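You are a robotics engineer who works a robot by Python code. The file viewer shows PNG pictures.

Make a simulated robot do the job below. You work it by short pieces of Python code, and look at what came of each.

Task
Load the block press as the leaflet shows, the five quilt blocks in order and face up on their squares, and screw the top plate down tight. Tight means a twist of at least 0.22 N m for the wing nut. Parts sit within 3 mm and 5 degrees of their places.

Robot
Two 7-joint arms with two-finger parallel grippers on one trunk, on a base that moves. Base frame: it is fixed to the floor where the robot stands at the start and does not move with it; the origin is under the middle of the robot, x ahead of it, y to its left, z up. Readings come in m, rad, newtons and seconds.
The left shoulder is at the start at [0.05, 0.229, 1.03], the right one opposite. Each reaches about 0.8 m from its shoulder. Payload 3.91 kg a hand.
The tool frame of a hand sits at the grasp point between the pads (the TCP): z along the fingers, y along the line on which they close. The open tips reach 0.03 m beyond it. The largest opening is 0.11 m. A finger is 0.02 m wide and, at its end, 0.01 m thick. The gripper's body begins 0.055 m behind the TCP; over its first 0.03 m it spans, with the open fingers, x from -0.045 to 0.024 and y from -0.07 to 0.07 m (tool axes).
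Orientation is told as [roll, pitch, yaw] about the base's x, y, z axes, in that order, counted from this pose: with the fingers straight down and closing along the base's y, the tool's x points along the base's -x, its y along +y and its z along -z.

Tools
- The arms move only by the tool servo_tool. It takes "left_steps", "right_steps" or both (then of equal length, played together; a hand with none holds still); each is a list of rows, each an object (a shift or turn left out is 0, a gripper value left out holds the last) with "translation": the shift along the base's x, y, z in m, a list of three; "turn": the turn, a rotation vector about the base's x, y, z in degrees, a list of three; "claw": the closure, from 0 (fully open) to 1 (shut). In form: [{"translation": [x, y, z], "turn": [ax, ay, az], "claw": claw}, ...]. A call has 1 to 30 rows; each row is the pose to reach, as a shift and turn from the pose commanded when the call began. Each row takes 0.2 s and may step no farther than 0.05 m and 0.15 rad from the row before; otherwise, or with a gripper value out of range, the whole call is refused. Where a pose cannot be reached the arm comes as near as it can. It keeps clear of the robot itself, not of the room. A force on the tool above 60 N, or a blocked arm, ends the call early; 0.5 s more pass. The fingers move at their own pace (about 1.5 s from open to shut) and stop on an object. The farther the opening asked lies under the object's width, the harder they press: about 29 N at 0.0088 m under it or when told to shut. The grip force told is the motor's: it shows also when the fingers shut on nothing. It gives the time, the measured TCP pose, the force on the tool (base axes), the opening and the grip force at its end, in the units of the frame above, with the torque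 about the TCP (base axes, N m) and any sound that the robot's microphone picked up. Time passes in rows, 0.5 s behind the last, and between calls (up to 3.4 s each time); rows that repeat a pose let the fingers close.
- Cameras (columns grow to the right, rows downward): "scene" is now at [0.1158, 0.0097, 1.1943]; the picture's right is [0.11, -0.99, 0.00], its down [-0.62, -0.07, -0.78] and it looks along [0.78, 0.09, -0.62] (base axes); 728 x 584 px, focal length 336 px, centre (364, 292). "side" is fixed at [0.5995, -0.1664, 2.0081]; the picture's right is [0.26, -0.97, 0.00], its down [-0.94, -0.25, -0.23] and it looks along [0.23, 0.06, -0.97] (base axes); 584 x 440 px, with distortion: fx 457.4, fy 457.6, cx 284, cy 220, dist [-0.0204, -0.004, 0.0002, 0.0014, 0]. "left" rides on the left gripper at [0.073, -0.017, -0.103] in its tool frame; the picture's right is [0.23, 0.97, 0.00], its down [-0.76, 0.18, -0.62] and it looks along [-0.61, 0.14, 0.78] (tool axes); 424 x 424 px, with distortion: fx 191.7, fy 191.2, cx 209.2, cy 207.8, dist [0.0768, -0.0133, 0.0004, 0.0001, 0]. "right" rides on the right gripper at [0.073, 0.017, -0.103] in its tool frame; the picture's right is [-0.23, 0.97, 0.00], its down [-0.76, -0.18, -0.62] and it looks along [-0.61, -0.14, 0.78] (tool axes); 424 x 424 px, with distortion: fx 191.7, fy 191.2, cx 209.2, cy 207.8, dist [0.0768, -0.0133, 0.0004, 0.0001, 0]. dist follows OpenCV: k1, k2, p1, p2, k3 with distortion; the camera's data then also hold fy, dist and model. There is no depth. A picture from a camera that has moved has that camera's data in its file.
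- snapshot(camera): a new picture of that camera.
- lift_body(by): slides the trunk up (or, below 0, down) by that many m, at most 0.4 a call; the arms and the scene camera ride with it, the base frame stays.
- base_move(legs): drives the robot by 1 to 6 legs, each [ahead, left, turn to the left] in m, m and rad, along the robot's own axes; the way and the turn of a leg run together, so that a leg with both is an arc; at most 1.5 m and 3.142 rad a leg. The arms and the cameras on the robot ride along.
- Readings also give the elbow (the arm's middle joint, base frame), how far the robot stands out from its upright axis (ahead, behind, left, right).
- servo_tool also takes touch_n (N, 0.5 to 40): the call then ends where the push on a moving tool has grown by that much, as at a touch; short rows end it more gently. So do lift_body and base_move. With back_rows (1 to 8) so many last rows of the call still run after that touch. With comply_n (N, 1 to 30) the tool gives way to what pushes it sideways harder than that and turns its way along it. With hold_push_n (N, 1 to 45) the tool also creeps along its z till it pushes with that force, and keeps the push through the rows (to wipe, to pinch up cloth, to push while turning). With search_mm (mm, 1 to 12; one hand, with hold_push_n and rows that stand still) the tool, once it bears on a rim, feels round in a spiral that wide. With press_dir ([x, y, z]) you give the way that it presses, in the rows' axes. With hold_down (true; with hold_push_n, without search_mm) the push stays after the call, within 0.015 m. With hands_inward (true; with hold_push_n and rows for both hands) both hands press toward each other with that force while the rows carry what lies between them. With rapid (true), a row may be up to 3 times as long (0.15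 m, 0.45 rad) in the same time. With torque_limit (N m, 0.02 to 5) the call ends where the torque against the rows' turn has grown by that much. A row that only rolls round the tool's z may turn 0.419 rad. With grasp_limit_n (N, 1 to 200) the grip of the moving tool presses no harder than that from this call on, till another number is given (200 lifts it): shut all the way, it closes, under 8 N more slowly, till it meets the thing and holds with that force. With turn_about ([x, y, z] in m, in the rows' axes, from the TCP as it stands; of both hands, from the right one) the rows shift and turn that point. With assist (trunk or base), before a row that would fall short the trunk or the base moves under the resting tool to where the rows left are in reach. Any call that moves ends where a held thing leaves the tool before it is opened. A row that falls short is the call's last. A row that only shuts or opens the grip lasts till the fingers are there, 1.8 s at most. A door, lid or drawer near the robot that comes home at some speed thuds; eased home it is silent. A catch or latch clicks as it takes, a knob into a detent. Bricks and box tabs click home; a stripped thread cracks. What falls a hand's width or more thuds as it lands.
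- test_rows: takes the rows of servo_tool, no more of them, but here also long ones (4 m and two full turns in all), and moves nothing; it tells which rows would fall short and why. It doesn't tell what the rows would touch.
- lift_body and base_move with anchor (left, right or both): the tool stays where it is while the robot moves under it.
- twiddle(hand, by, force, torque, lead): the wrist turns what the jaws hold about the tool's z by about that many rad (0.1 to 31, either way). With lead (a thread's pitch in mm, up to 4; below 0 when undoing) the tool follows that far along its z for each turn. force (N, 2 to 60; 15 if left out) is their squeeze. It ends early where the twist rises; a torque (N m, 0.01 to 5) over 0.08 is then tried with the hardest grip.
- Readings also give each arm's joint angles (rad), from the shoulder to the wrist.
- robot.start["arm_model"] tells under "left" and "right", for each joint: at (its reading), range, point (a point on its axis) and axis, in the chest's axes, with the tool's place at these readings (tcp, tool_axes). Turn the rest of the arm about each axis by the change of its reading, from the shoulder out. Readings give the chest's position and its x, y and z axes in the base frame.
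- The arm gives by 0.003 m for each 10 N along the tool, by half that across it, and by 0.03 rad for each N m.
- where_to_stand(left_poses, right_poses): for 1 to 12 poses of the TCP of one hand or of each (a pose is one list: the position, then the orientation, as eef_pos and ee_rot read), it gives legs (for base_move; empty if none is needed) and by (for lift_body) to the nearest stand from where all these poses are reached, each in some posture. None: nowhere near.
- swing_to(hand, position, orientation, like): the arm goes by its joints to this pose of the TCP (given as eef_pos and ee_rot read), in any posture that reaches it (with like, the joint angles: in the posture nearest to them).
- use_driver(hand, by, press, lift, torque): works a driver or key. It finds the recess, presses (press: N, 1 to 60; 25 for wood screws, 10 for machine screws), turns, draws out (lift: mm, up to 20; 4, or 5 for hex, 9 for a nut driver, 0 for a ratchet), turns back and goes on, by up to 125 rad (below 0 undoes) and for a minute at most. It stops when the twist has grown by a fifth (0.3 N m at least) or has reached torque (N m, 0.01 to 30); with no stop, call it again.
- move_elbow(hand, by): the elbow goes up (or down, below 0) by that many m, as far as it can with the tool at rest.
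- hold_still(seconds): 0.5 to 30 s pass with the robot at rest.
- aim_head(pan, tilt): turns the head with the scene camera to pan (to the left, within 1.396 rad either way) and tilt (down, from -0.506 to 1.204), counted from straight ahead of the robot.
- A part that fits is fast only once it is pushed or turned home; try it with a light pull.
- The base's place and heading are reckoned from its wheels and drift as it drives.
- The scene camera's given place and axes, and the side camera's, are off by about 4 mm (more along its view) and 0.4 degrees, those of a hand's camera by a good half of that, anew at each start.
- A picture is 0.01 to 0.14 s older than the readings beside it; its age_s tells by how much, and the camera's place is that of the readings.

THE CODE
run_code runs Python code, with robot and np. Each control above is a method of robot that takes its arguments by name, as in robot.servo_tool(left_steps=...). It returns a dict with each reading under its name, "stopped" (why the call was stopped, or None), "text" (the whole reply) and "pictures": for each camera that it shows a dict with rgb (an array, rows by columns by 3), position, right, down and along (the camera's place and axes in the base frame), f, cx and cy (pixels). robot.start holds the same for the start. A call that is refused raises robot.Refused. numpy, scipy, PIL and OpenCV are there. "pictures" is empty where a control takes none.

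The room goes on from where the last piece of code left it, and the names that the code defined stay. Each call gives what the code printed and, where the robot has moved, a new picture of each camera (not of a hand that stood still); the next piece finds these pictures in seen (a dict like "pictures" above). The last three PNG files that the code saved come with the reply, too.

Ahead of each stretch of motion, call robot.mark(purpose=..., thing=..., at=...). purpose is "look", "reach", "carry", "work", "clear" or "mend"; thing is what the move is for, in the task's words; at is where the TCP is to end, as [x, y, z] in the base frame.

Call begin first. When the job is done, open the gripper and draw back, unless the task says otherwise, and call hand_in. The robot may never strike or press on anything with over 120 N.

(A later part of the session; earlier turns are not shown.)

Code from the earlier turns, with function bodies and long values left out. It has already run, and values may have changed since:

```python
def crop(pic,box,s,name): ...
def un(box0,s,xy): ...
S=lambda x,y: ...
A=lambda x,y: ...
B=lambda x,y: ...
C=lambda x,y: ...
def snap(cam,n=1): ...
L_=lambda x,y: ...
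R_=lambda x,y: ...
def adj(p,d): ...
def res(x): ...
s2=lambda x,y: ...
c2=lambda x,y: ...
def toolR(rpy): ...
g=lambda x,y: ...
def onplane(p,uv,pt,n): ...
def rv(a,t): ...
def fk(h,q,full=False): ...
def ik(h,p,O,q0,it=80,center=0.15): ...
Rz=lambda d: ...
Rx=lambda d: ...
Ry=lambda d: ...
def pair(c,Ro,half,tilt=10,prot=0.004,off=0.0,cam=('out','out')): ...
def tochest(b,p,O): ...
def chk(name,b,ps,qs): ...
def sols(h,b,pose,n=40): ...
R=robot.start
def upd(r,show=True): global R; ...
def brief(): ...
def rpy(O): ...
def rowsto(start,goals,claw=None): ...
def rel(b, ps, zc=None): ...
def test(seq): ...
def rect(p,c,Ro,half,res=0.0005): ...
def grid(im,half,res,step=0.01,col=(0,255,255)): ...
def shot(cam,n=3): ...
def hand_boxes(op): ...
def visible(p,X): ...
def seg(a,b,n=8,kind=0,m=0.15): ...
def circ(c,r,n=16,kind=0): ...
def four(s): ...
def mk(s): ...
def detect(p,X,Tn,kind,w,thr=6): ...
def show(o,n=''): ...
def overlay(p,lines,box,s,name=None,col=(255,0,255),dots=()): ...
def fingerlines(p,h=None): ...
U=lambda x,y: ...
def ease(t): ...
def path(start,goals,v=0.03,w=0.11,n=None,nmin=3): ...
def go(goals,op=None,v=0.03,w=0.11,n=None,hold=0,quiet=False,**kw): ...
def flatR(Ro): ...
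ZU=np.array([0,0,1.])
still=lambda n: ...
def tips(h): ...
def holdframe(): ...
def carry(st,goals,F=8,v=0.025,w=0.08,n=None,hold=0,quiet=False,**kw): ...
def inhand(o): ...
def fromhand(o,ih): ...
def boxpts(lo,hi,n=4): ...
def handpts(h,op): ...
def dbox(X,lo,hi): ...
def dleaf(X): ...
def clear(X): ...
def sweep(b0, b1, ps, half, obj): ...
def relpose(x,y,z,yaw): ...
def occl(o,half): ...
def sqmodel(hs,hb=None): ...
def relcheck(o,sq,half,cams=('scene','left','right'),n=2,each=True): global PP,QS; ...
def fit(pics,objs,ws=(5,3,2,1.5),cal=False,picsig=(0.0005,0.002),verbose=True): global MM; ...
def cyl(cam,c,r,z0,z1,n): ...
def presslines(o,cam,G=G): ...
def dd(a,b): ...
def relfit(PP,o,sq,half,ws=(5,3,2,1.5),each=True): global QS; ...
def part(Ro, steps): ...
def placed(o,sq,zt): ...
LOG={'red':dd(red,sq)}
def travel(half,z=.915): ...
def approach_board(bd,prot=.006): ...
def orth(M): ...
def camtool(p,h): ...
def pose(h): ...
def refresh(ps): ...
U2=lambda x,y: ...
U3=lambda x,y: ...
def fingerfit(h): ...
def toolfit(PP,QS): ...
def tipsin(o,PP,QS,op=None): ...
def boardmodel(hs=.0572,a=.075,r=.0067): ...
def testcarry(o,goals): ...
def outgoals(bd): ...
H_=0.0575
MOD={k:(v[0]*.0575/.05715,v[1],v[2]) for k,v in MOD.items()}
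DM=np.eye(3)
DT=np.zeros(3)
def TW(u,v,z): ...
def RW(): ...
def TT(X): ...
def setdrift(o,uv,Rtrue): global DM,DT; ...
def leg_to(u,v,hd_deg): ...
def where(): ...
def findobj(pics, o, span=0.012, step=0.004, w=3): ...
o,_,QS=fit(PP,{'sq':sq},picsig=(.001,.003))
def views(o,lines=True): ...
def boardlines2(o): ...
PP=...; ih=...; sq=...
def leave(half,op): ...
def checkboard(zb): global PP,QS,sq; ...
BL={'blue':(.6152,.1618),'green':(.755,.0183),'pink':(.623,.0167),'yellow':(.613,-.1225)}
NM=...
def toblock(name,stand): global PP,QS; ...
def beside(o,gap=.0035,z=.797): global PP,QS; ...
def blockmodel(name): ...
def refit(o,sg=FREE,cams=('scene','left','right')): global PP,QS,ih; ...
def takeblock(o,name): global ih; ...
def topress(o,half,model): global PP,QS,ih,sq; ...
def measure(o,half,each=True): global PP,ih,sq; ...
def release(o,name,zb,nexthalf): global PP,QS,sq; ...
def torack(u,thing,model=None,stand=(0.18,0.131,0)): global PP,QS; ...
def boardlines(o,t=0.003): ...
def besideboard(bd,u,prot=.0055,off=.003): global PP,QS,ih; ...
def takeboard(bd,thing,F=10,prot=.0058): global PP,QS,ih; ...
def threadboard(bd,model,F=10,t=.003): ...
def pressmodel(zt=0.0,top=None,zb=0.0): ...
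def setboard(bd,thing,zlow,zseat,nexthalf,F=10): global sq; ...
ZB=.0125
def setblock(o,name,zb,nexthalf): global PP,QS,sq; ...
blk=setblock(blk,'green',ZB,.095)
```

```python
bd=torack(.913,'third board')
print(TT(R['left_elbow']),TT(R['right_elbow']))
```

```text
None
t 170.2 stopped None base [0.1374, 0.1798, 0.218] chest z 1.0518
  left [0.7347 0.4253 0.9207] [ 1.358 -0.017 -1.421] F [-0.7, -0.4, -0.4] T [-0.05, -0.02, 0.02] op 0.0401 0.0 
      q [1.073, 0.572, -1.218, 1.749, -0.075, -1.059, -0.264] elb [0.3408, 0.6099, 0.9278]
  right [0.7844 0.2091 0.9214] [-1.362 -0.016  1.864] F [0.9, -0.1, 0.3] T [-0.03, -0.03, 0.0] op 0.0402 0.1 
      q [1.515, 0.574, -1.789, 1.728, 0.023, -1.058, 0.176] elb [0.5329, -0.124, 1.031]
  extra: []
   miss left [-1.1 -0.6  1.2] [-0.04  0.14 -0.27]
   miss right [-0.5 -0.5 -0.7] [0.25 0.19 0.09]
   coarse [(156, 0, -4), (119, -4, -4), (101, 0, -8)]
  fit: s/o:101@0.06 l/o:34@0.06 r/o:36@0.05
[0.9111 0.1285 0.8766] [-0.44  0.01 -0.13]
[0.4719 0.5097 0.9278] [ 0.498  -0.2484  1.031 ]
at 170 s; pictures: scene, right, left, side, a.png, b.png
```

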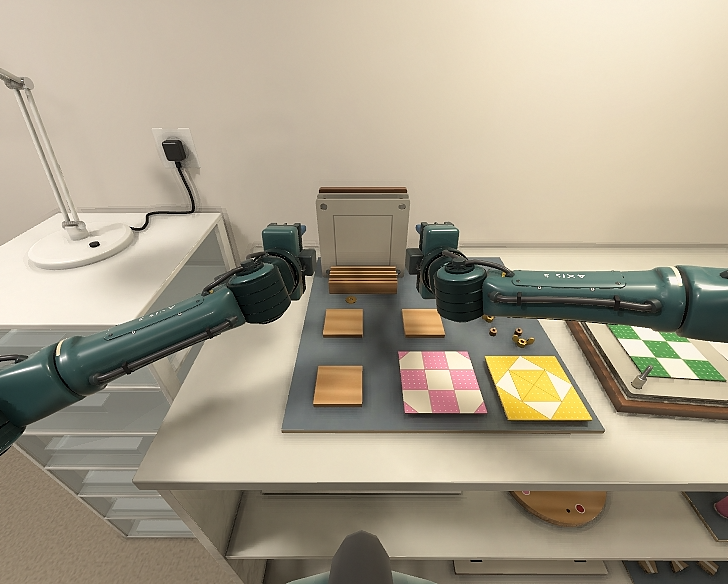

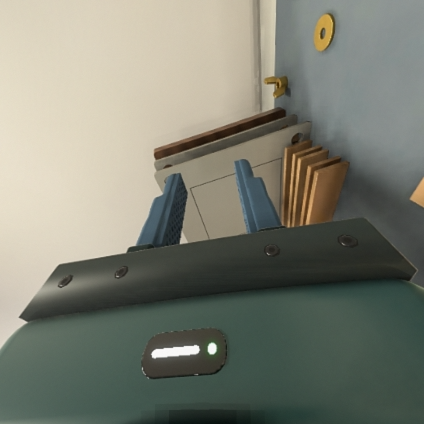

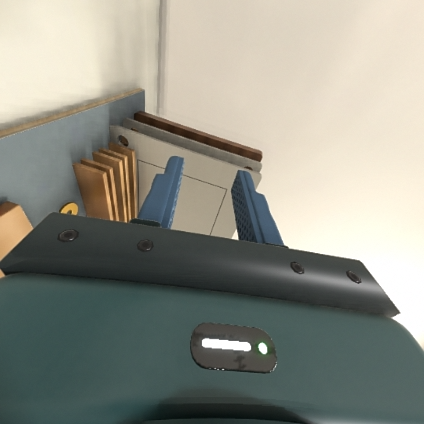

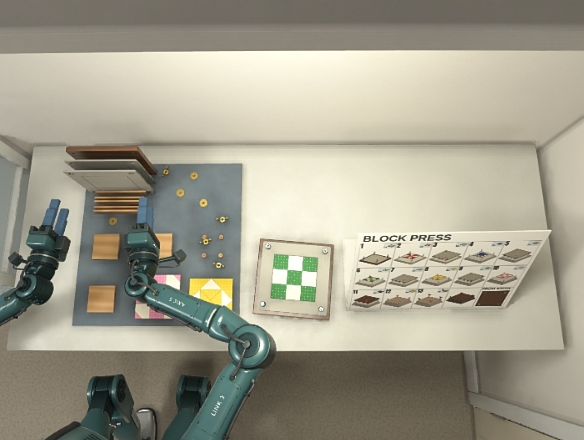

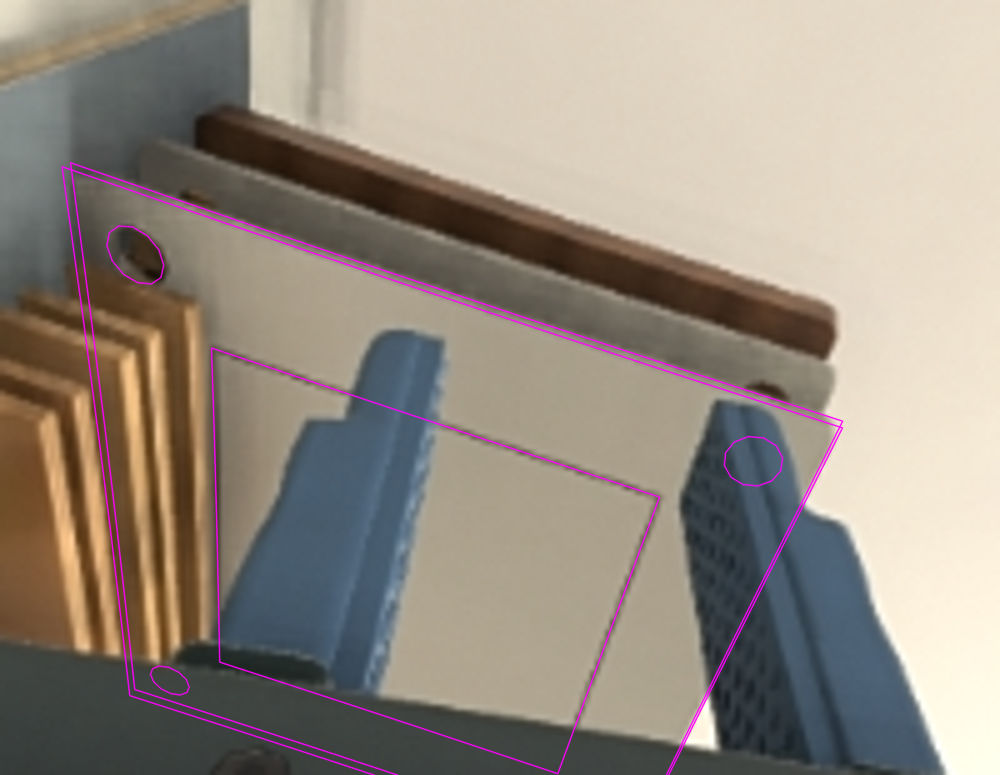

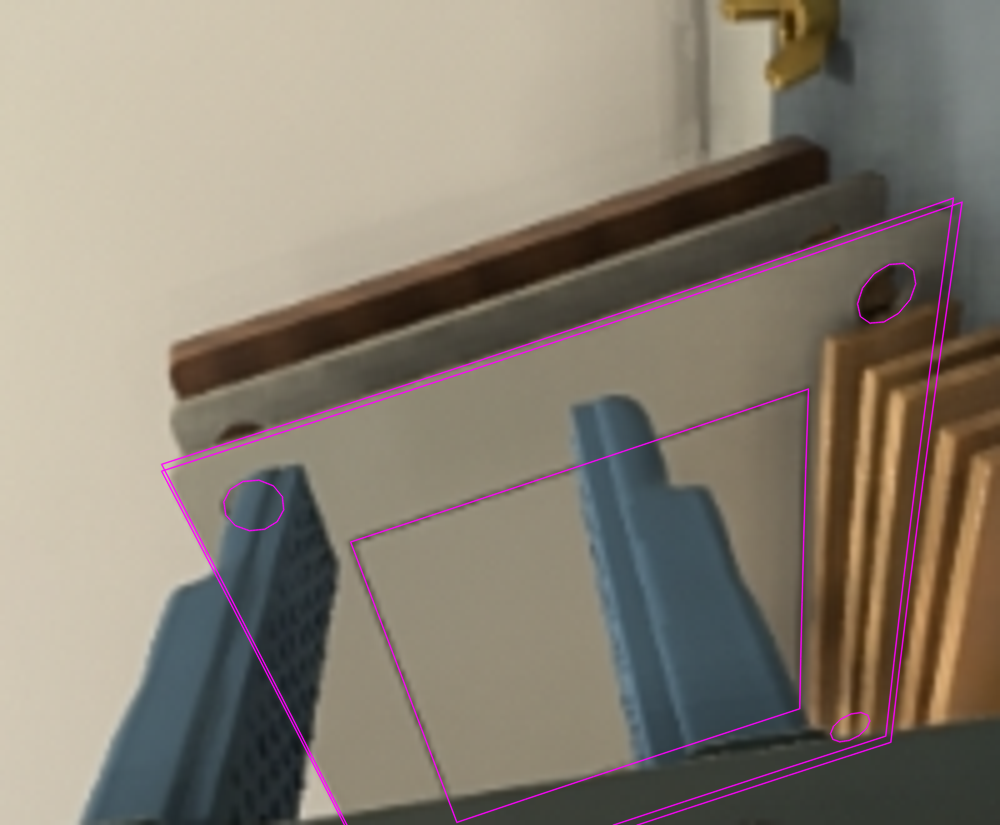

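```python
upd(robot.move_elbow(hand='left',by=0.10),False); print(R['left_joint angles'],R['left_elbow'],R['chest position'])
bd=besideboard(bd,.912,prot=.0075)
```

```text
[1.457, 0.6, -1.744, 1.738, -0.012, -1.066, 0.15] [0.3634, 0.6242, 1.0281] [0.1385, 0.1772, 1.0613]
   drift [-10.   11.7   0. ] -2.92
stand (true table frame) [0.1798 0.1329] 0.2
t 173.7 stopped None base [0.1374, 0.1797, 0.218] chest z 1.0636
  left [0.8105 0.4313 0.881 ] [ 1.572  0.003 -1.424] F [1.2, -0.1, 0.0] T [0.0, 0.01, 0.01] op 0.0401 0.0 
      q [1.309, 0.394, -1.752, 1.262, -0.442, -0.899, 0.438] elb [0.3935, 0.5712, 0.9819]
  right [0.8542 0.2263 0.8807] [-1.57   0.003  1.854] F [0.5, 0.5, 0.2] T [0.01, 0.03, 0.01] op 0.0402 0.0 
      q [1.332, 0.386, -1.791, 1.26, -0.421, -0.908, 0.457] elb [0.5357, -0.0713, 0.9903]
  extra: []
   miss left [ 0.2 -0.5  1.1] [-0.   -0.16  0.23]
   miss right [-1.4 -1.   0.4] [-0.43  0.27 -0.03]
  fit: s/o:107@0.12 l/o:31@0.10 r/o:33@0.08
[0.9134 0.132  0.8771]
   tips left [[28.4, 93.0, -5.4], [-21.7, 93.1, -5.6]]
   tips right [[-22.3, -94.4, -5.4], [27.9, -94.0, -5.6]]
   in hand: mm [-3.3  0.4  5.5] deg [ 0.33 -0.01  0.37]
at 174 s; pictures: scene, right, left, side
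```

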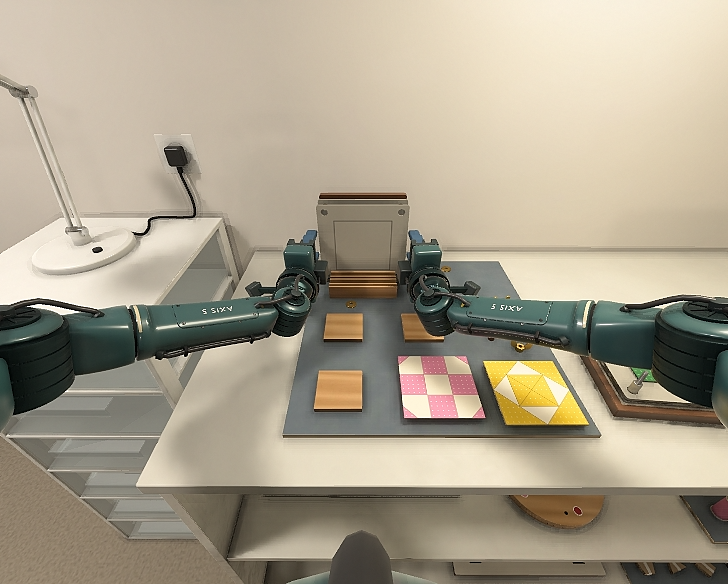

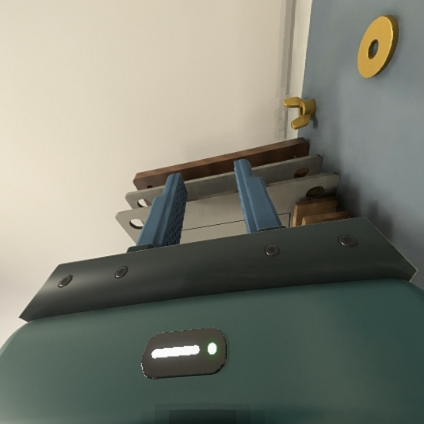

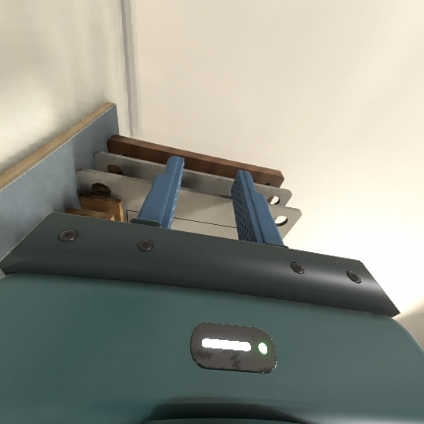

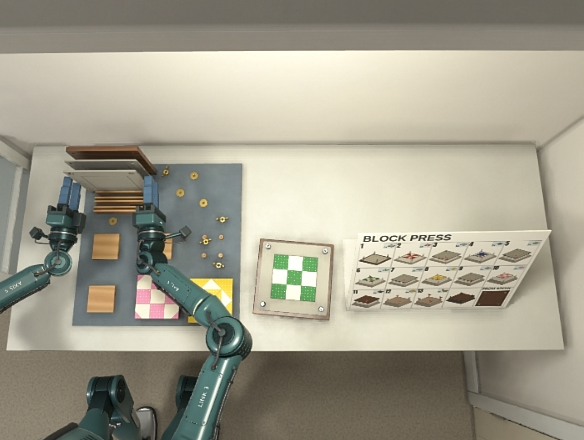

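```python
bd=takeboard(bd,'third board')
ok=lambda o: ih[0][2]>.0035 and abs(o['c'][2]-.905)<.006 and o['R'][2,2]>.999
if ok(bd): bd=threadboard(bd,pressmodel(.0155,'green',.0125))
```

```text
tips left [[28.4, 93.0, -5.4], [-21.7, 93.1, -5.6]]
   tips right [[-22.3, -94.4, -5.4], [27.9, -94.0, -5.6]]
[-3.3, 9.5, 0.7] [0.6, -9.9, 0.0] None
   in hand: mm [-4.  -0.7  6.7] deg [ 0.24 -0.01  0.26]
  fit: s/o:102@0.07 l/o:33@0.11 r/o:32@0.10
 c(table) [0.9134 0.1002 0.8776] rpy(table,deg) [ -2.62 -89.51  -0.55]
   in hand: mm [-3.6  0.3  5.7] deg [0.14 0.42 0.35]
   tips left [[29.0, 89.8, -5.2], [-21.1, 89.9, -5.7]]
   tips right [[-22.1, -91.0, -5.8], [28.1, -90.9, -5.5]]
[-1.4, 9.3, -0.5] [1.4, -9.2, -1.0] None
  fit: s/o:128@0.07 l/o:38@0.09 r/o:37@0.10
 c(table) [0.9141 0.0998 0.9235] rpy(table,deg) [ -3.15 -89.62   0.05]
   in hand: mm [-3.8  0.6  5.3] deg [-0.2   0.57 -0.  ]
   tips left [[29.2, 90.2, -4.9], [-20.9, 90.3, -5.4]]
   tips right [[-21.8, -91.6, -5.6], [28.4, -91.3, -5.1]]
every row is in reach
t 183.1 stopped None base [0.1374, 0.1798, 0.218] chest z 1.0636
  left [0.6119 0.487  0.9331] [ 0.009 -0.051 -1.873] F [3.7, 7.8, -0.6] T [0.22, -0.15, 0.12] op 0.0404 0.5 
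      q [1.723, 0.668, -1.62, 1.438, 1.731, -1.611, -1.314] elb [0.3482, 0.637, 1.1012]
  right [0.5521 0.2924 0.9303] [-0.009 -0.054  1.271] F [-3.7, -9.2, -1.5] T [-0.22, 0.12, 0.07] op 0.0401 0.9 
      q [1.506, 0.187, -1.319, 1.62, 1.489, -1.766, 0.36] elb [0.5465, -0.0062, 1.0502]
  extra: []
  fit: s/o:79@0.04 l/o:39@0.09 r/o:41@0.06
 c(table) [0.6608 0.2262 0.9065] rpy(table,deg) [  0.57  -0.02 -32.43]
   in hand: mm [-3.4  0.5  5.8] deg [-0.2   0.49  0.81]
   tips left [[29.1, 89.7, -5.4], [-21.3, 89.9, -5.8]]
   tips right [[-21.8, -90.9, -6.1], [28.3, -91.0, -5.6]]
None [9.4, 5.5, 0.3] [-9.2, -5.2, 0.4]
  fit: s/o:81@0.04 l/o:38@0.11 r/o:36@0.08
 c(table) [ 0.5939 -0.3568  0.9061] rpy(table,deg) [  0.48  -0.   -65.49]
   in hand: mm [-3.5  0.7  5.9] deg [-0.34  0.54  0.24]
   tips left [[29.1, 89.8, -5.4], [-21.3, 89.9, -5.8]]
   tips right [[-21.9, -90.9, -6.1], [28.2, -91.0, -5.6]]
   coarse [(131, 4, 0), (82, -4, 0), (78, 0, 0)]
  fit: s/sq:43@0.10 l/sq:80@0.09 r/sq:11@0.09
press c(table) [ 0.6432 -0.3646  0.7977] rpy(table,deg) [  0.     0.   -98.39]
   drift [-9.3  9.9  0. ] -3.09
stand (true table frame) [ 0.159  -0.1738] -33.1
None
  fit: s/o:45@0.05 s/sq:45@0.09 l/o:37@0.09 l/sq:30@0.10 r/o:35@0.10 r/sq:24@0.14
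held c(table) [ 0.6422 -0.3627  0.8648] rpy(table,deg) [ -0.12   0.13 -98.51]
press c(table) [ 0.6427 -0.365   0.7974] rpy(table,deg) [ -0.    -0.03 -98.32]
  held in press frame [-2.2 -0.8 67.4] [-0.12  0.16 -0.19]
     scene [-2.3 -1.1 67.4] [-0.13  0.17 -0.12] cam shift [-0.5 -0.9 -0.3]
     left [-2.2 -0.7 67.4] [-0.14  0.16 -0.16] cam shift [-0.8 -0.4 -0.3]
     right [-2.3 -0.9 67.4] [-0.11  0.17 -0.21] cam shift [1.  0.6 0.6]
   in hand: mm [-3.6  0.8  5.9] deg [-0.38  0.57 -0.39]
None [9.9, 0.6, -0.3] [-10.1, -0.1, 0.3]
  fit: s/o:42@0.12 s/sq:43@0.08 l/o:38@0.12 l/sq:14@0.15 r/o:35@0.09 r/sq:14@0.11
held c(table) [ 0.6426 -0.3649  0.8346] rpy(table,deg) [  0.19   0.09 -98.51]
press c(table) [ 0.6425 -0.3649  0.7971] rpy(table,deg) [  0.01   0.02 -98.34]
  held in press frame [-0.1  0.1 37.5] [ 0.18  0.07 -0.17]
     scene [ 0.2  0.4 37.4] [ 0.18  0.02 -0.33] cam shift [-0.4 -0.2 -0.5]
     left [-0.1  0.2 37.5] [ 0.18  0.07 -0.15] cam shift [-0.4 -0.7 -0. ]
     right [-0.2 -0.2 37.5] [ 0.18  0.07 -0.04] cam shift [0.5 0.8 0.3]
   in hand: mm [-3.5  0.8  6.1] deg [-0.14  0.61 -0.52]
at 193 s; pictures: scene, right, left, side
```

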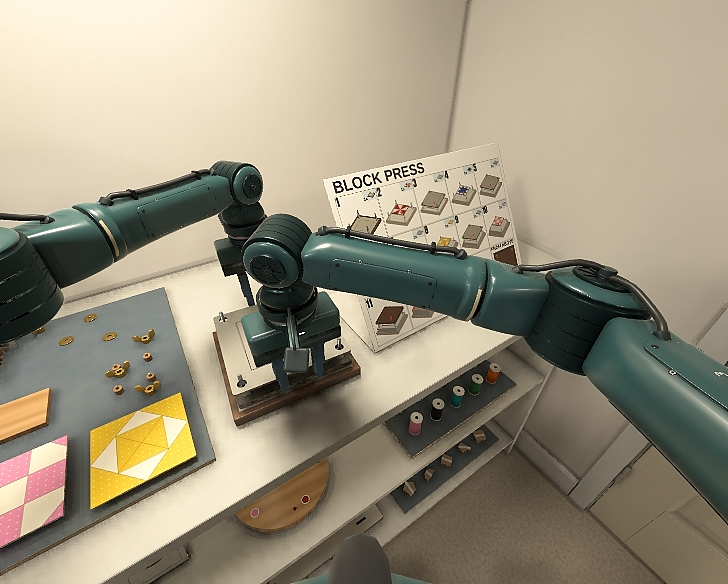

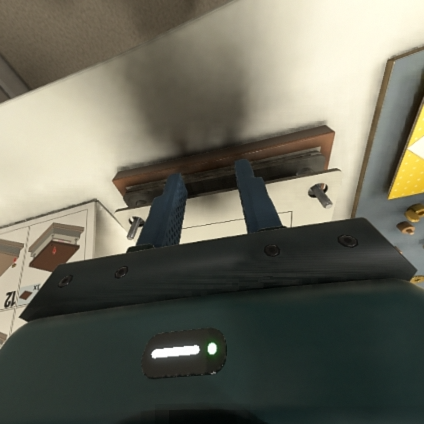

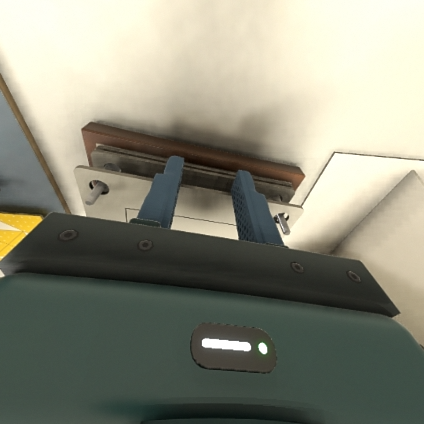

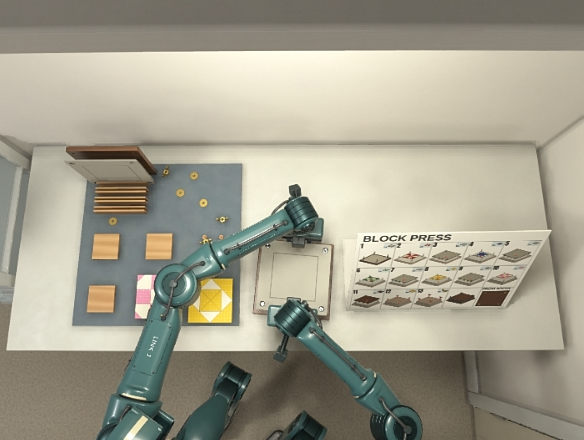

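```python
bd=setboard(bd,'third board',.0125,.0185,.062)
if 'third board' in LOG and abs(LOG['third board'][0][2]-18.5)<1.5:
    blk=toblock('yellow',(0.165,-0.17,-10))
    out,_,_=fit(PP,{'y':blk,'p':dict(model=MOD['pink'],c=TW(*BL['pink'],.797),R=RW(),sig=[.005,.005,.002,.002,.002,.03])},picsig=(.0007,.002)); print(dd(out['p'],out['y']))
```

```text
None [10.5, 0.6, -0.1] [-9.8, -0.8, -0.4]
  fit: s/o:38@0.09 s/sq:55@0.12 l/o:37@0.20 l/sq:18@0.17 r/o:33@0.19 r/sq:15@0.21
held c(table) [ 0.6419 -0.3646  0.8181] rpy(table,deg) [  0.49   0.15 -98.37]
press c(table) [ 0.6421 -0.3649  0.7967] rpy(table,deg) [  0.    -0.02 -98.35]
  held in press frame [-0.3 -0.3 21.4] [ 0.48  0.17 -0.02]
   in hand: mm [-3.5  0.7  6.1] deg [-0.37  0.64 -0.12]
   tips left [[28.6, 89.6, 16.8], [-21.7, 89.7, 16.2]]
   tips right [[-22.2, -91.2, 14.5], [28.0, -91.2, 14.7]]
   miss left [-3.   0.7  0.1] [ 0.15  0.91 -0.29]
   miss right [ 3.1 -2.2  2.6] [-0.39 -0.54  0.03]
   miss left [-0.6 -0.1 -0.6] [ 0.03 -0.26 -0.16]
   miss right [ 0.3  1.1 -1.4] [-0.05 -0.09 -0.29]
None
  fit: s/o:66@0.04 s/sq:80@0.09 l/o:79@0.04 l/sq:92@0.08 r/o:25@0.08 r/sq:56@0.17
  board on press [-0.2 -0.8 20.1] [-0.06  0.01 -0.05]
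 c(table) [ 0.6425 -0.3646  0.7968] rpy(table,deg) [  0.01   0.03 -98.33]
at 198 s; pictures: scene, right, left, side, a.png
```

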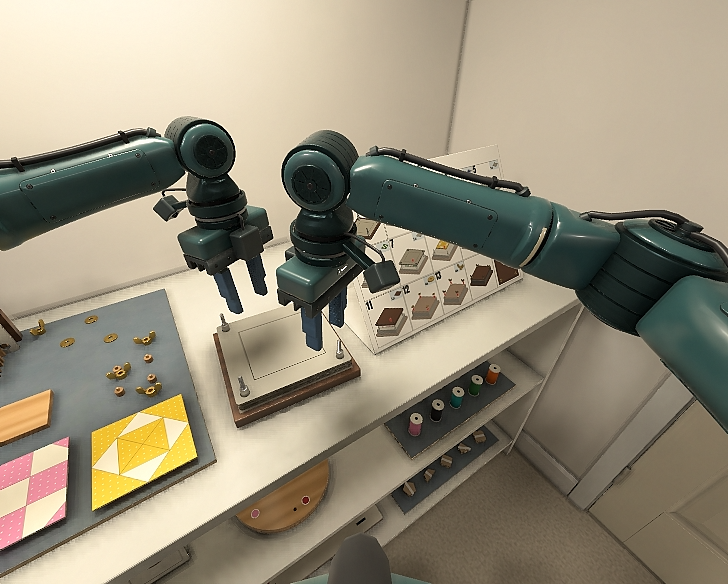

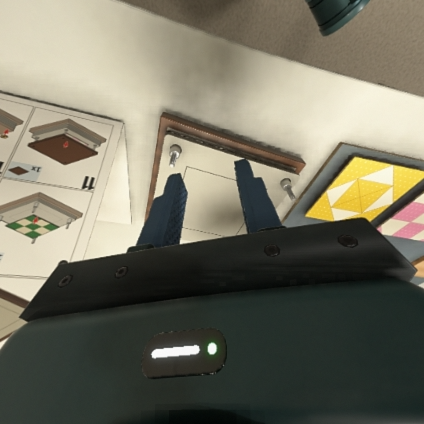

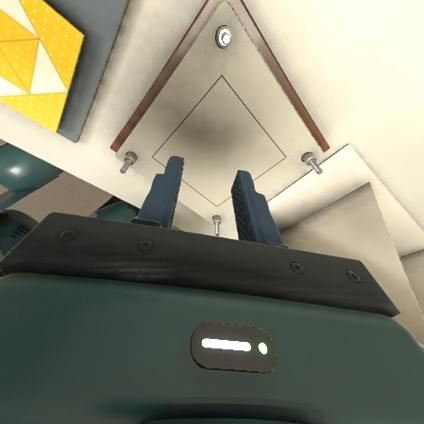

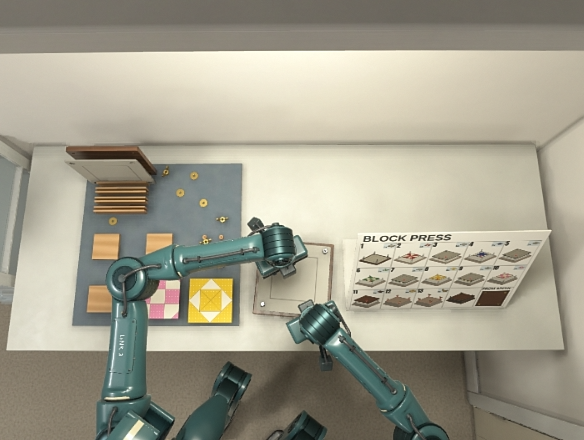

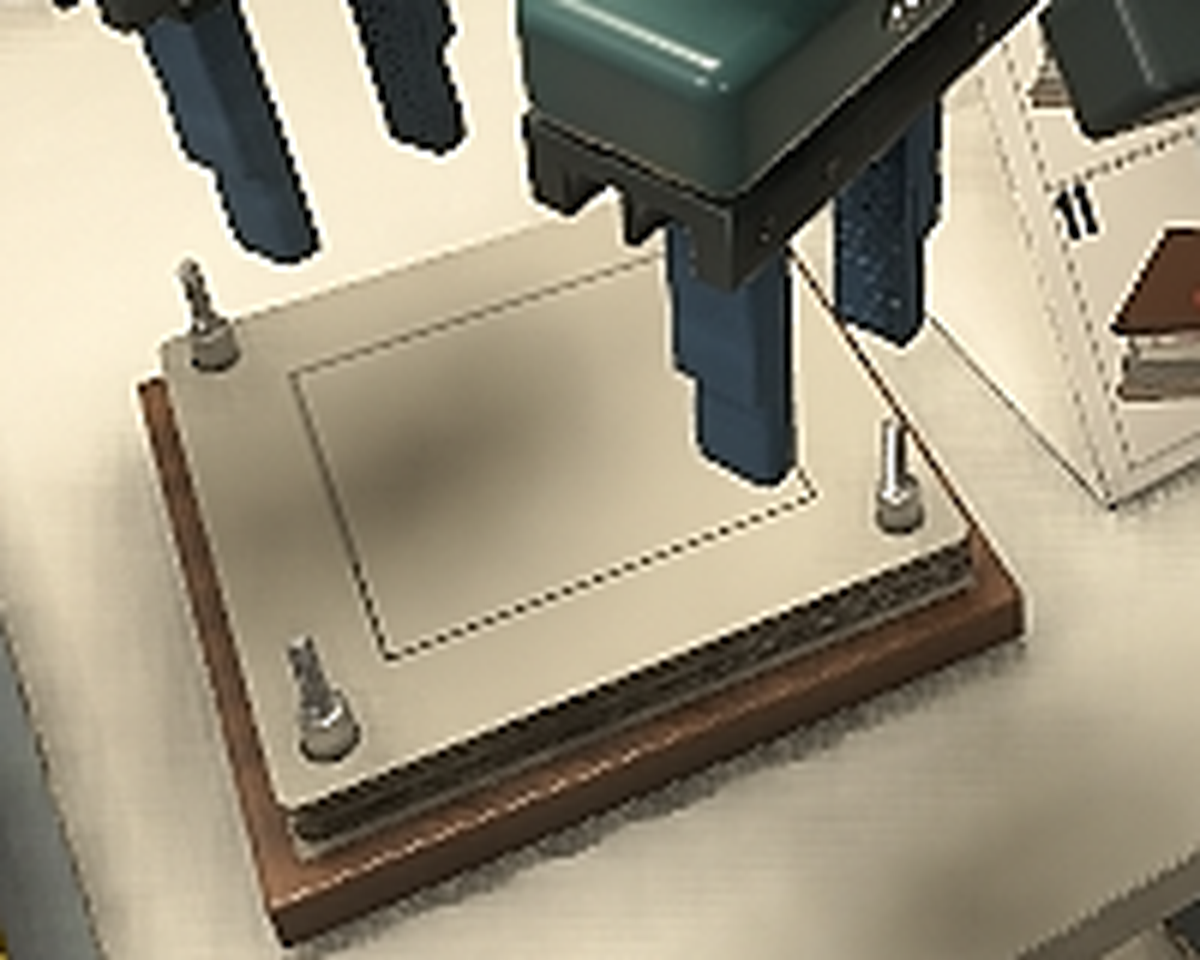

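```python
blk=toblock('yellow',(0.165,-0.17,-10))
out,_,_=fit(PP,{'y':blk,'p':dict(model=MOD['pink'],c=TW(*BL['pink'],.797),R=RW(),sig=[.005,.005,.002,.002,.002,.03])},picsig=(.0007,.002)); print(dd(out['p'],out['y']))
c=blk['c'].copy(); c[2]=.797
test([pair(c+ZU*.045,blk['R'],H_+.003,tilt=4,prot=.006),pair(c,blk['R'],H_+.003,tilt=4,prot=.006)])
```

```text
None
   coarse [(127, 0, -4), (112, 0, 0), (84, 4, 0)]
  fit: s/o:64@0.35 l/o:45@0.31 r/o:51@0.29
yellow c(table) [ 0.5989 -0.1456  0.7943] rpy(table,deg) [ 0.   0.  -3.6]
   drift [-9.  11.1  0. ] -3.4
stand (true table frame) [ 0.1637 -0.1707] -9.8
  fit: s/y:64@0.35 s/p:60@0.21 l/y:45@0.31 l/p:49@0.28 r/y:49@0.30 r/p:42@0.20
(array([  9.8, 140.1,   0.6]), array([ 0.03, -0.01,  0.01]))
every row is in reach
at 200 s; pictures: scene, right, left, side
```

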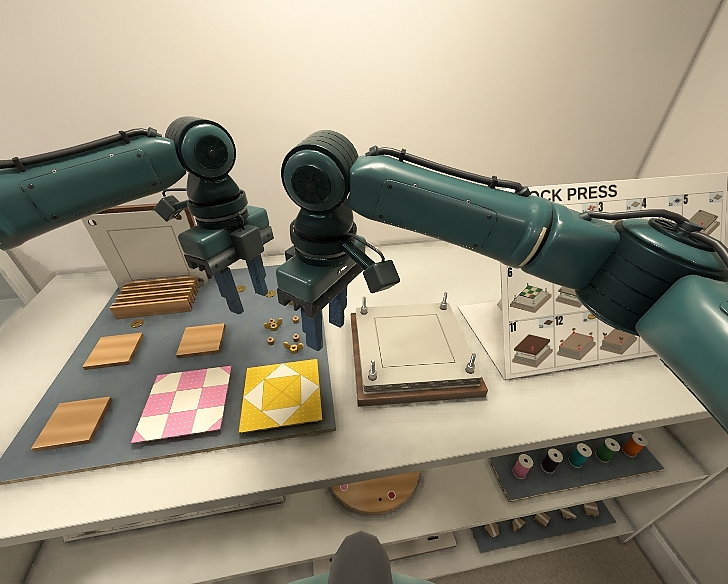

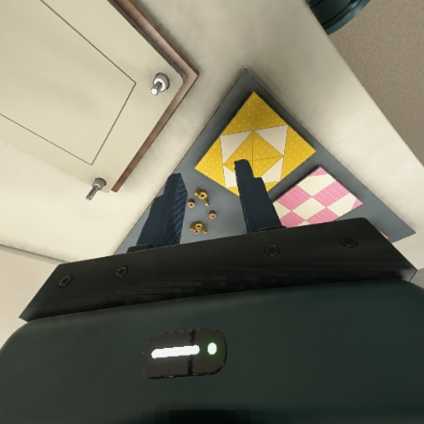

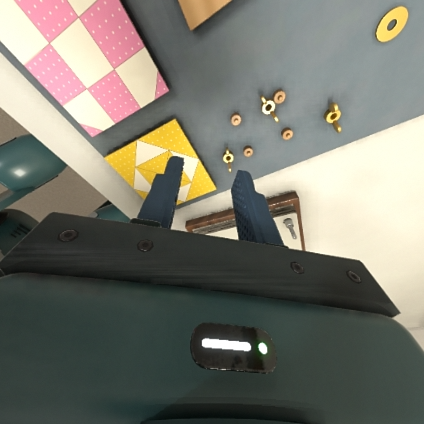

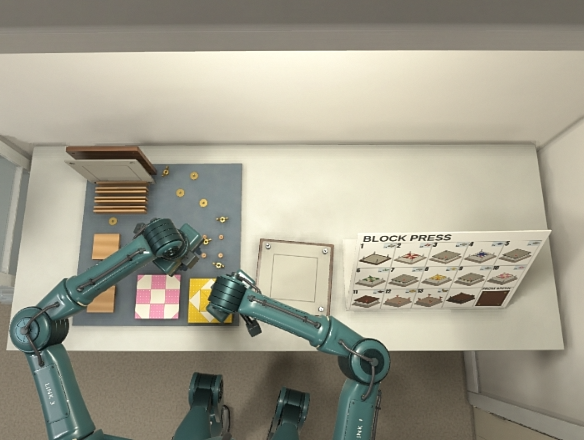

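```python
g=.0024
go([pair(c+ZU*.05,blk['R'],H_+g,tilt=4,prot=.006),pair(c+ZU*.015,blk['R'],H_+g,tilt=4,prot=.006)],v=0.018,w=0.09,quiet=True)
PP=[shot(c_,2) for c_ in ('scene','left','right')]
out,_,QS=fit(PP,{'y':dict(blk,model=blockmodel('yellow'),c=c,sig=[.003,.003,.003,.002,.002,.02]),'p':dict(out['p'],model=blockmodel('pink'),c=out['p']['c']+ZU*.002)},picsig=(.001,.003)); blk=out['y']; show(blk); print(dd(out['p'],blk)); tp=tipsin(blk,PP,QS)
if all(abs(abs(tp[h][:,1].mean())-.06)<.003 for h in tp):
    g0={h:(pose(h)[0]+blk['R']@[0,s*(H_+g)-tp[h][:,1].mean(),-.0055-tp[h][:,2].mean()],pose(h)[1]) for h,s in (('left',1),('right',-1))}
    go([{h:(g0[h][0]+ZU*.009,g0[h][1]) for h in g0},g0],v=.006)
    PP=[shot(c_,2) for c_ in ('scene','left','right')]
    o2,_,QS=fit(PP,{'y':blk,'p':out['p']},picsig=(.001,.003)); blk=o2['y']; show(blk); print(dd(o2['p'],blk)); tp=tipsin(blk,PP,QS)
```

```text
miss left [-0.8 -0.2 -0.1] [ 0.21 -0.11  0.2 ]
   miss right [-1.5 -0.8  1.7] [-0.02  0.09 -0.07]
  fit: s/y:77@0.24 s/p:52@0.15 l/y:25@0.21 l/p:93@0.29 r/y:23@0.13
 c(table) [ 0.5987 -0.1456  0.7963] rpy(table,deg) [-0.02  0.06 -3.47]
(array([ 10.3, 140.3,  -0.3]), array([ 0.11, -0.09, -0.08]))
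   tips left [[24.8, 60.6, 10.0], [-25.4, 60.5, 9.9]]
   tips right [[-25.5, -61.6, 11.2], [24.7, -61.8, 11.2]]
t 204.6 stopped None base [0.1862, -0.1225, 0.034] chest z 1.0701
  left [0.601  0.0844 0.8207] [ 0.002 -0.063 -1.365] F [0.3, -0.4, 0.1] T [-0.01, 0.03, -0.05] op 0.0402 0.1 
      q [1.47, 0.888, -1.639, 1.953, 1.475, -1.396, -0.326] elb [0.433, 0.3455, 1.0445]
  right [ 0.6322 -0.0537  0.8201] [-0.002 -0.071  1.772] F [0.2, -0.2, 0.7] T [0.01, 0.0, 0.01] op 0.0402 0.1 
      q [1.353, 0.113, -1.478, 1.44, 1.375, -1.546, -0.426] elb [0.5445, -0.354, 1.0053]
  extra: []
   miss left [ 0.1 -0.8 -0. ] [ 0.   -0.07  0.01]
   miss right [ 0.1 -0.8 -0.8] [ 0.02 -0.02  0.09]
  fit: s/y:65@0.24 s/p:45@0.14 l/y:23@0.18 l/p:90@0.25 r/y:21@0.17
 c(table) [ 0.5986 -0.1465  0.7963] rpy(table,deg) [-0.03  0.11 -3.59]
(array([ 10.1, 140.3,  -0.4]), array([ 0.18, -0.19,  0.05]))
   tips left [[24.8, 59.9, -5.6], [-25.4, 59.7, -5.8]]
   tips right [[-25.4, -59.5, -6.4], [24.8, -59.6, -6.4]]
at 205 s; pictures: scene, right, left, side
```

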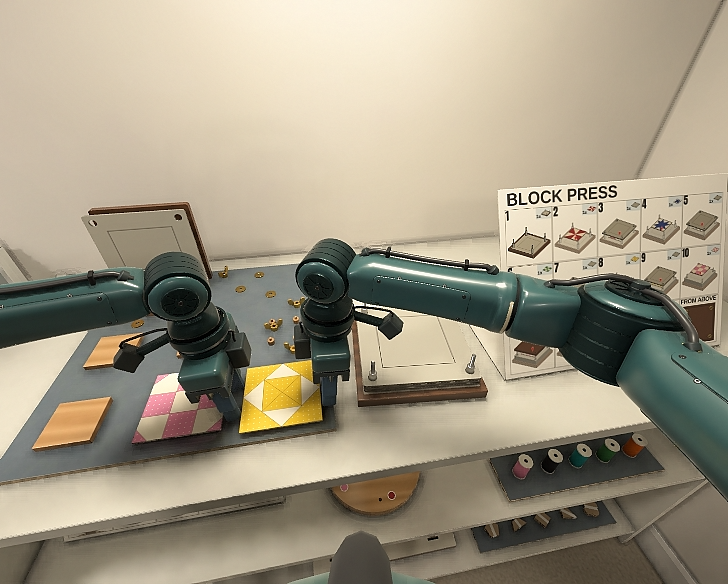

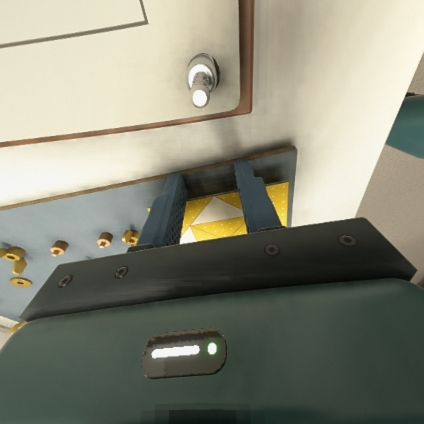

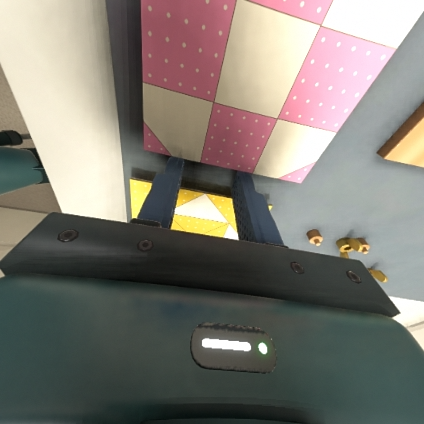

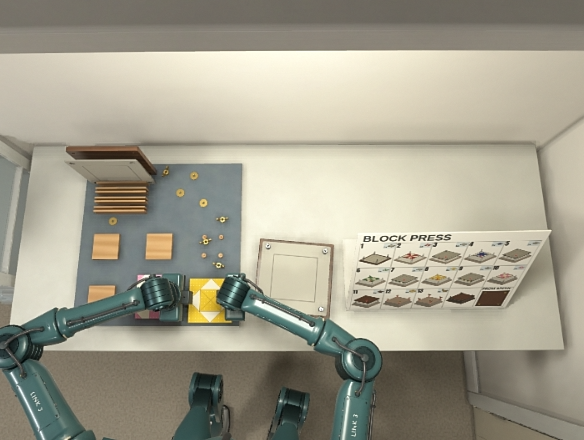

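```python
blk=takeblock(blk,'yellow')
ZB=.0195
if ok(blk):
    blk=topress(blk,H_,pressmodel(ZB,'square',ZB))
    carry((blk['c'],blk['R']),[(sq['c']+ZU*.080,sq['R']),(sq['c']+ZU*(ZB+.02),sq['R'])],v=0.02,w=0.06)
    blk=measure(blk,H_); tipsin(sq,PP,QS)
```

```text
in hand: mm [ 0.7 -0.1  5.9] deg [-0.08  0.17  0.44]
[-0.7, 7.7, 1.6] [0.4, -7.4, 1.1] None
  fit: s/o:56@0.23 l/o:25@0.19 r/o:21@0.17
 c(table) [ 0.5989 -0.1472  0.797 ] rpy(table,deg) [ 1.56  0.24 -3.65]
   in hand: mm [ 1.2 -0.6  6.7] deg [-0.29  0.31  0.95]
   tips left [[24.2, 57.7, -6.4], [-25.8, 57.6, -6.6]]
   tips right [[-26.2, -56.1, -7.7], [24.0, -56.1, -7.4]]
t 209.6 stopped None base [0.1862, -0.1225, 0.034] chest z 1.0701
  left [0.6929 0.0683 0.9274] [ 0.003 -0.088 -2.055] F [3.6, 6.4, 0.1] T [0.16, -0.06, -0.03] op 0.04 0.6 
      q [1.611, 0.646, -1.48, 1.497, 1.677, -1.655, -1.223] elb [0.4816, 0.2872, 1.0839]
  right [ 0.6285 -0.0525  0.9297] [-0.009 -0.029  1.082] F [-3.3, -6.7, 0.3] T [-0.17, 0.05, 0.1] op 0.04 0.7 
      q [1.508, 0.072, -1.33, 1.45, 1.461, -1.772, 0.305] elb [0.5534, -0.3415, 1.0538]
  extra: []
  fit: s/o:27@0.19 l/o:23@0.21 r/o:23@0.19
 c(table) [ 0.6392 -0.1664  0.9039] rpy(table,deg) [ -1.57  -0.15 -42.73]
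   in hand: mm [ 0.8 -0.1  6. ] deg [-0.37  0.16  0.54]
   tips left [[24.4, 58.4, -5.4], [-25.6, 58.5, -5.4]]
   tips right [[-25.6, -57.8, -6.5], [24.4, -58.2, -6.2]]
None [6.3, 6.0, -0.2] [-5.6, -4.9, -0.1]
  fit: s/o:26@0.16 l/o:21@0.21 r/o:24@0.24
 c(table) [ 0.597  -0.3591  0.9033] rpy(table,deg) [ -1.37  -0.15 -65.93]
   in hand: mm [ 0.7 -0.   5.8] deg [-0.78  0.14 -0.03]
   tips left [[24.5, 58.6, -5.2], [-25.5, 58.7, -5.3]]
   tips right [[-25.5, -58.0, -6.4], [24.5, -58.3, -6.2]]
   coarse [(163, -4, 0), (123, 0, 0), (116, -4, -4)]
  fit: s/sq:82@0.08 l/sq:100@0.12 r/sq:36@0.10
press c(table) [ 0.6429 -0.3643  0.7968] rpy(table,deg) [  0.     0.   -98.42]
   drift [-9.6 10.4  0. ] -3.12
stand (true table frame) [ 0.1609 -0.1735] -33.3
t 218.4 stopped None base [0.184, -0.1257, -0.368] chest z 1.0675
  left [ 0.783  -0.1732  0.8625] [-0.003 -0.066 -3.031] F [6.5, 1.6, 0.1] T [-0.03, -0.17, -0.07] op 0.04 0.1 
      q [1.504, 0.44, -1.503, 1.098, 1.557, -1.607, -2.0] elb [0.624, 0.0734, 1.0511]
  right [ 0.6468 -0.1873  0.8618] [-0.001 -0.054  0.11 ] F [-6.5, -1.9, -0.1] T [0.04, 0.1, -0.04] op 0.04 0.5 
      q [1.395, -0.089, -1.395, 1.255, 1.3, -1.658, 0.827] elb [0.4432, -0.4174, 1.0147]
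  extra: []
  fit: s/o:9@0.27 s/sq:54@0.11 l/o:17@0.13 l/sq:33@0.08 r/o:22@0.15 r/sq:35@0.16
held c(table) [ 0.6441 -0.362   0.8378] rpy(table,deg) [ -0.22   0.61 -99.29]
press c(table) [ 0.6433 -0.3654  0.7974] rpy(table,deg) [ -0.02   0.01 -98.4 ]
  held in press frame [-3.5  0.3 40.5] [-0.2   0.6  -0.89]
     scene [-4.2  0.9 40.4] [-0.2   0.6  -0.67] cam shift [-0.4  0.1  0.4]
     left [-3.3  0.2 40.5] [-0.19  0.59 -0.73] cam shift [-0.2 -0.  -0.3]
     right [-3.9  0.7 40.3] [-0.19  0.6  -0.25] cam shift [ 0.2  0.1 -0.1]
   in hand: mm [1.  1.1 6.5] deg [ 0.43  0.52 -0.87]
   tips left [[20.7, 56.2, 33.0], [-29.3, 56.5, 33.1]]
   tips right [[-29.6, -58.0, 34.6], [20.4, -58.4, 34.6]]
at 218 s; pictures: scene, right, left, side
```

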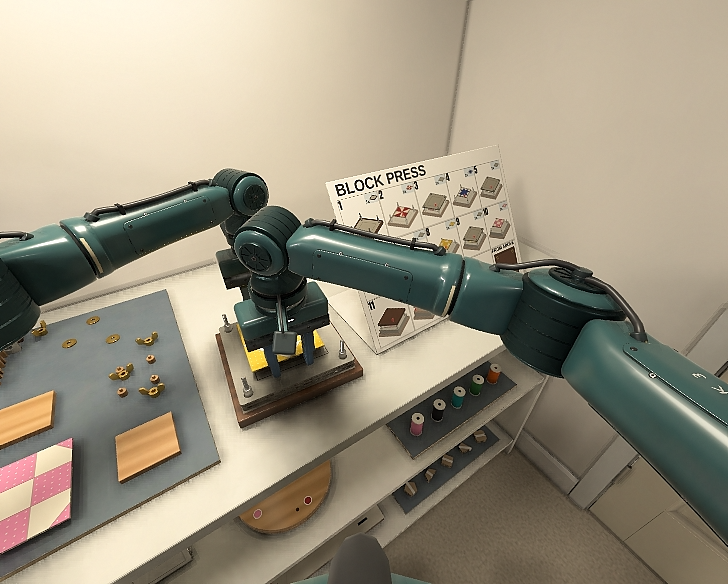

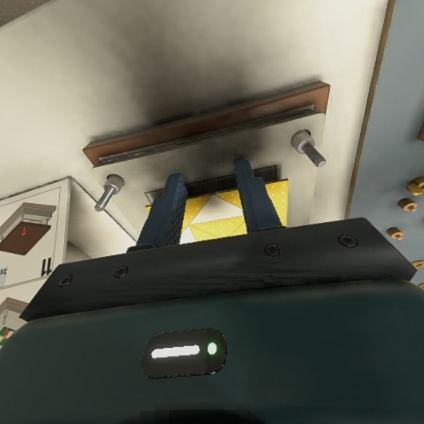

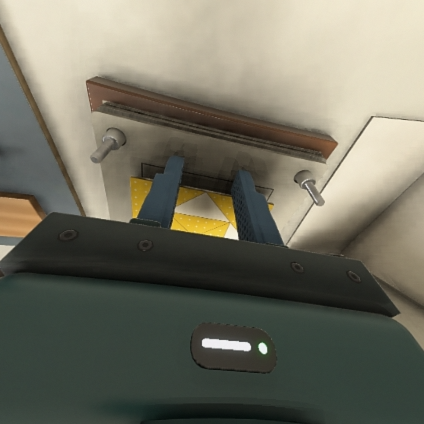

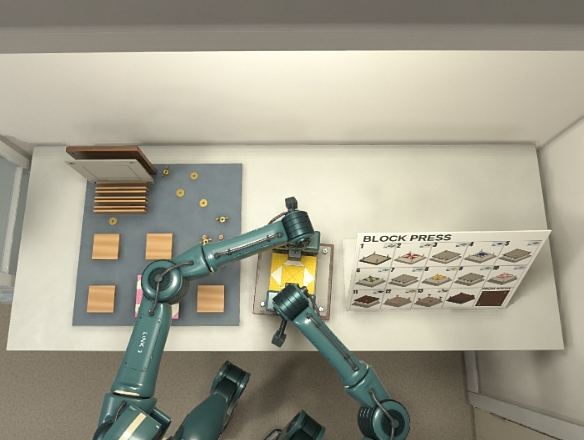

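```python
blk=setblock(blk,'yellow',ZB,.095)
```

```text
tips left [[20.7, 56.2, 33.0], [-29.3, 56.5, 33.1]]
   tips right [[-29.6, -58.0, 34.6], [20.4, -58.4, 34.6]]
move [  3.7      0.4986 -10.816 ] -0.7679207934496536
[8.4, 1.0, 0.4] [-7.5, -2.0, 3.7] None
  fit: s/o:10@0.42 s/sq:59@0.07 l/o:20@0.13 l/sq:29@0.11 r/o:18@0.12 r/sq:19@0.34
held c(table) [ 0.6405 -0.3661  0.8273] rpy(table,deg) [  1.2    0.28 -97.38]
press c(table) [ 0.6423 -0.3656  0.7997] rpy(table,deg) [ -0.01   0.01 -98.43]
  held in press frame [ 0.8 -1.7 27.6] [1.21 0.27 1.06]
   in hand: mm [ 0.8 -0.9  6. ] deg [-0.21  0.39 -0.11]
   tips left [[24.1, 57.2, 23.1], [-25.9, 56.6, 23.1]]
   tips right [[-24.3, -58.0, 18.6], [25.7, -57.5, 18.7]]
   miss left [-3.6 -0.5 -2.4] [-0.05  0.73 -0.24]
   miss right [ 3.5 -0.4  1.3] [-0.02 -0.56 -0.03]
   miss left [-1.3 -1.   1.6] [ 0.35 -0.13 -0.15]
   miss right [ 0.9 -0.5 -0.6] [-0.07  0.57 -0.04]
None
  fit: s/o:64@0.26 s/sq:44@0.08 l/o:42@0.18 l/sq:31@0.14 r/o:33@0.15 r/sq:17@0.08
  placed [ 0.1  0.  21.1] [-0.03  0.04  1.04]
 c(table) [ 0.6423 -0.366   0.7997] rpy(table,deg) [ -0.    -0.02 -98.57]
at 223 s; pictures: scene, right, left, side, a.png
```

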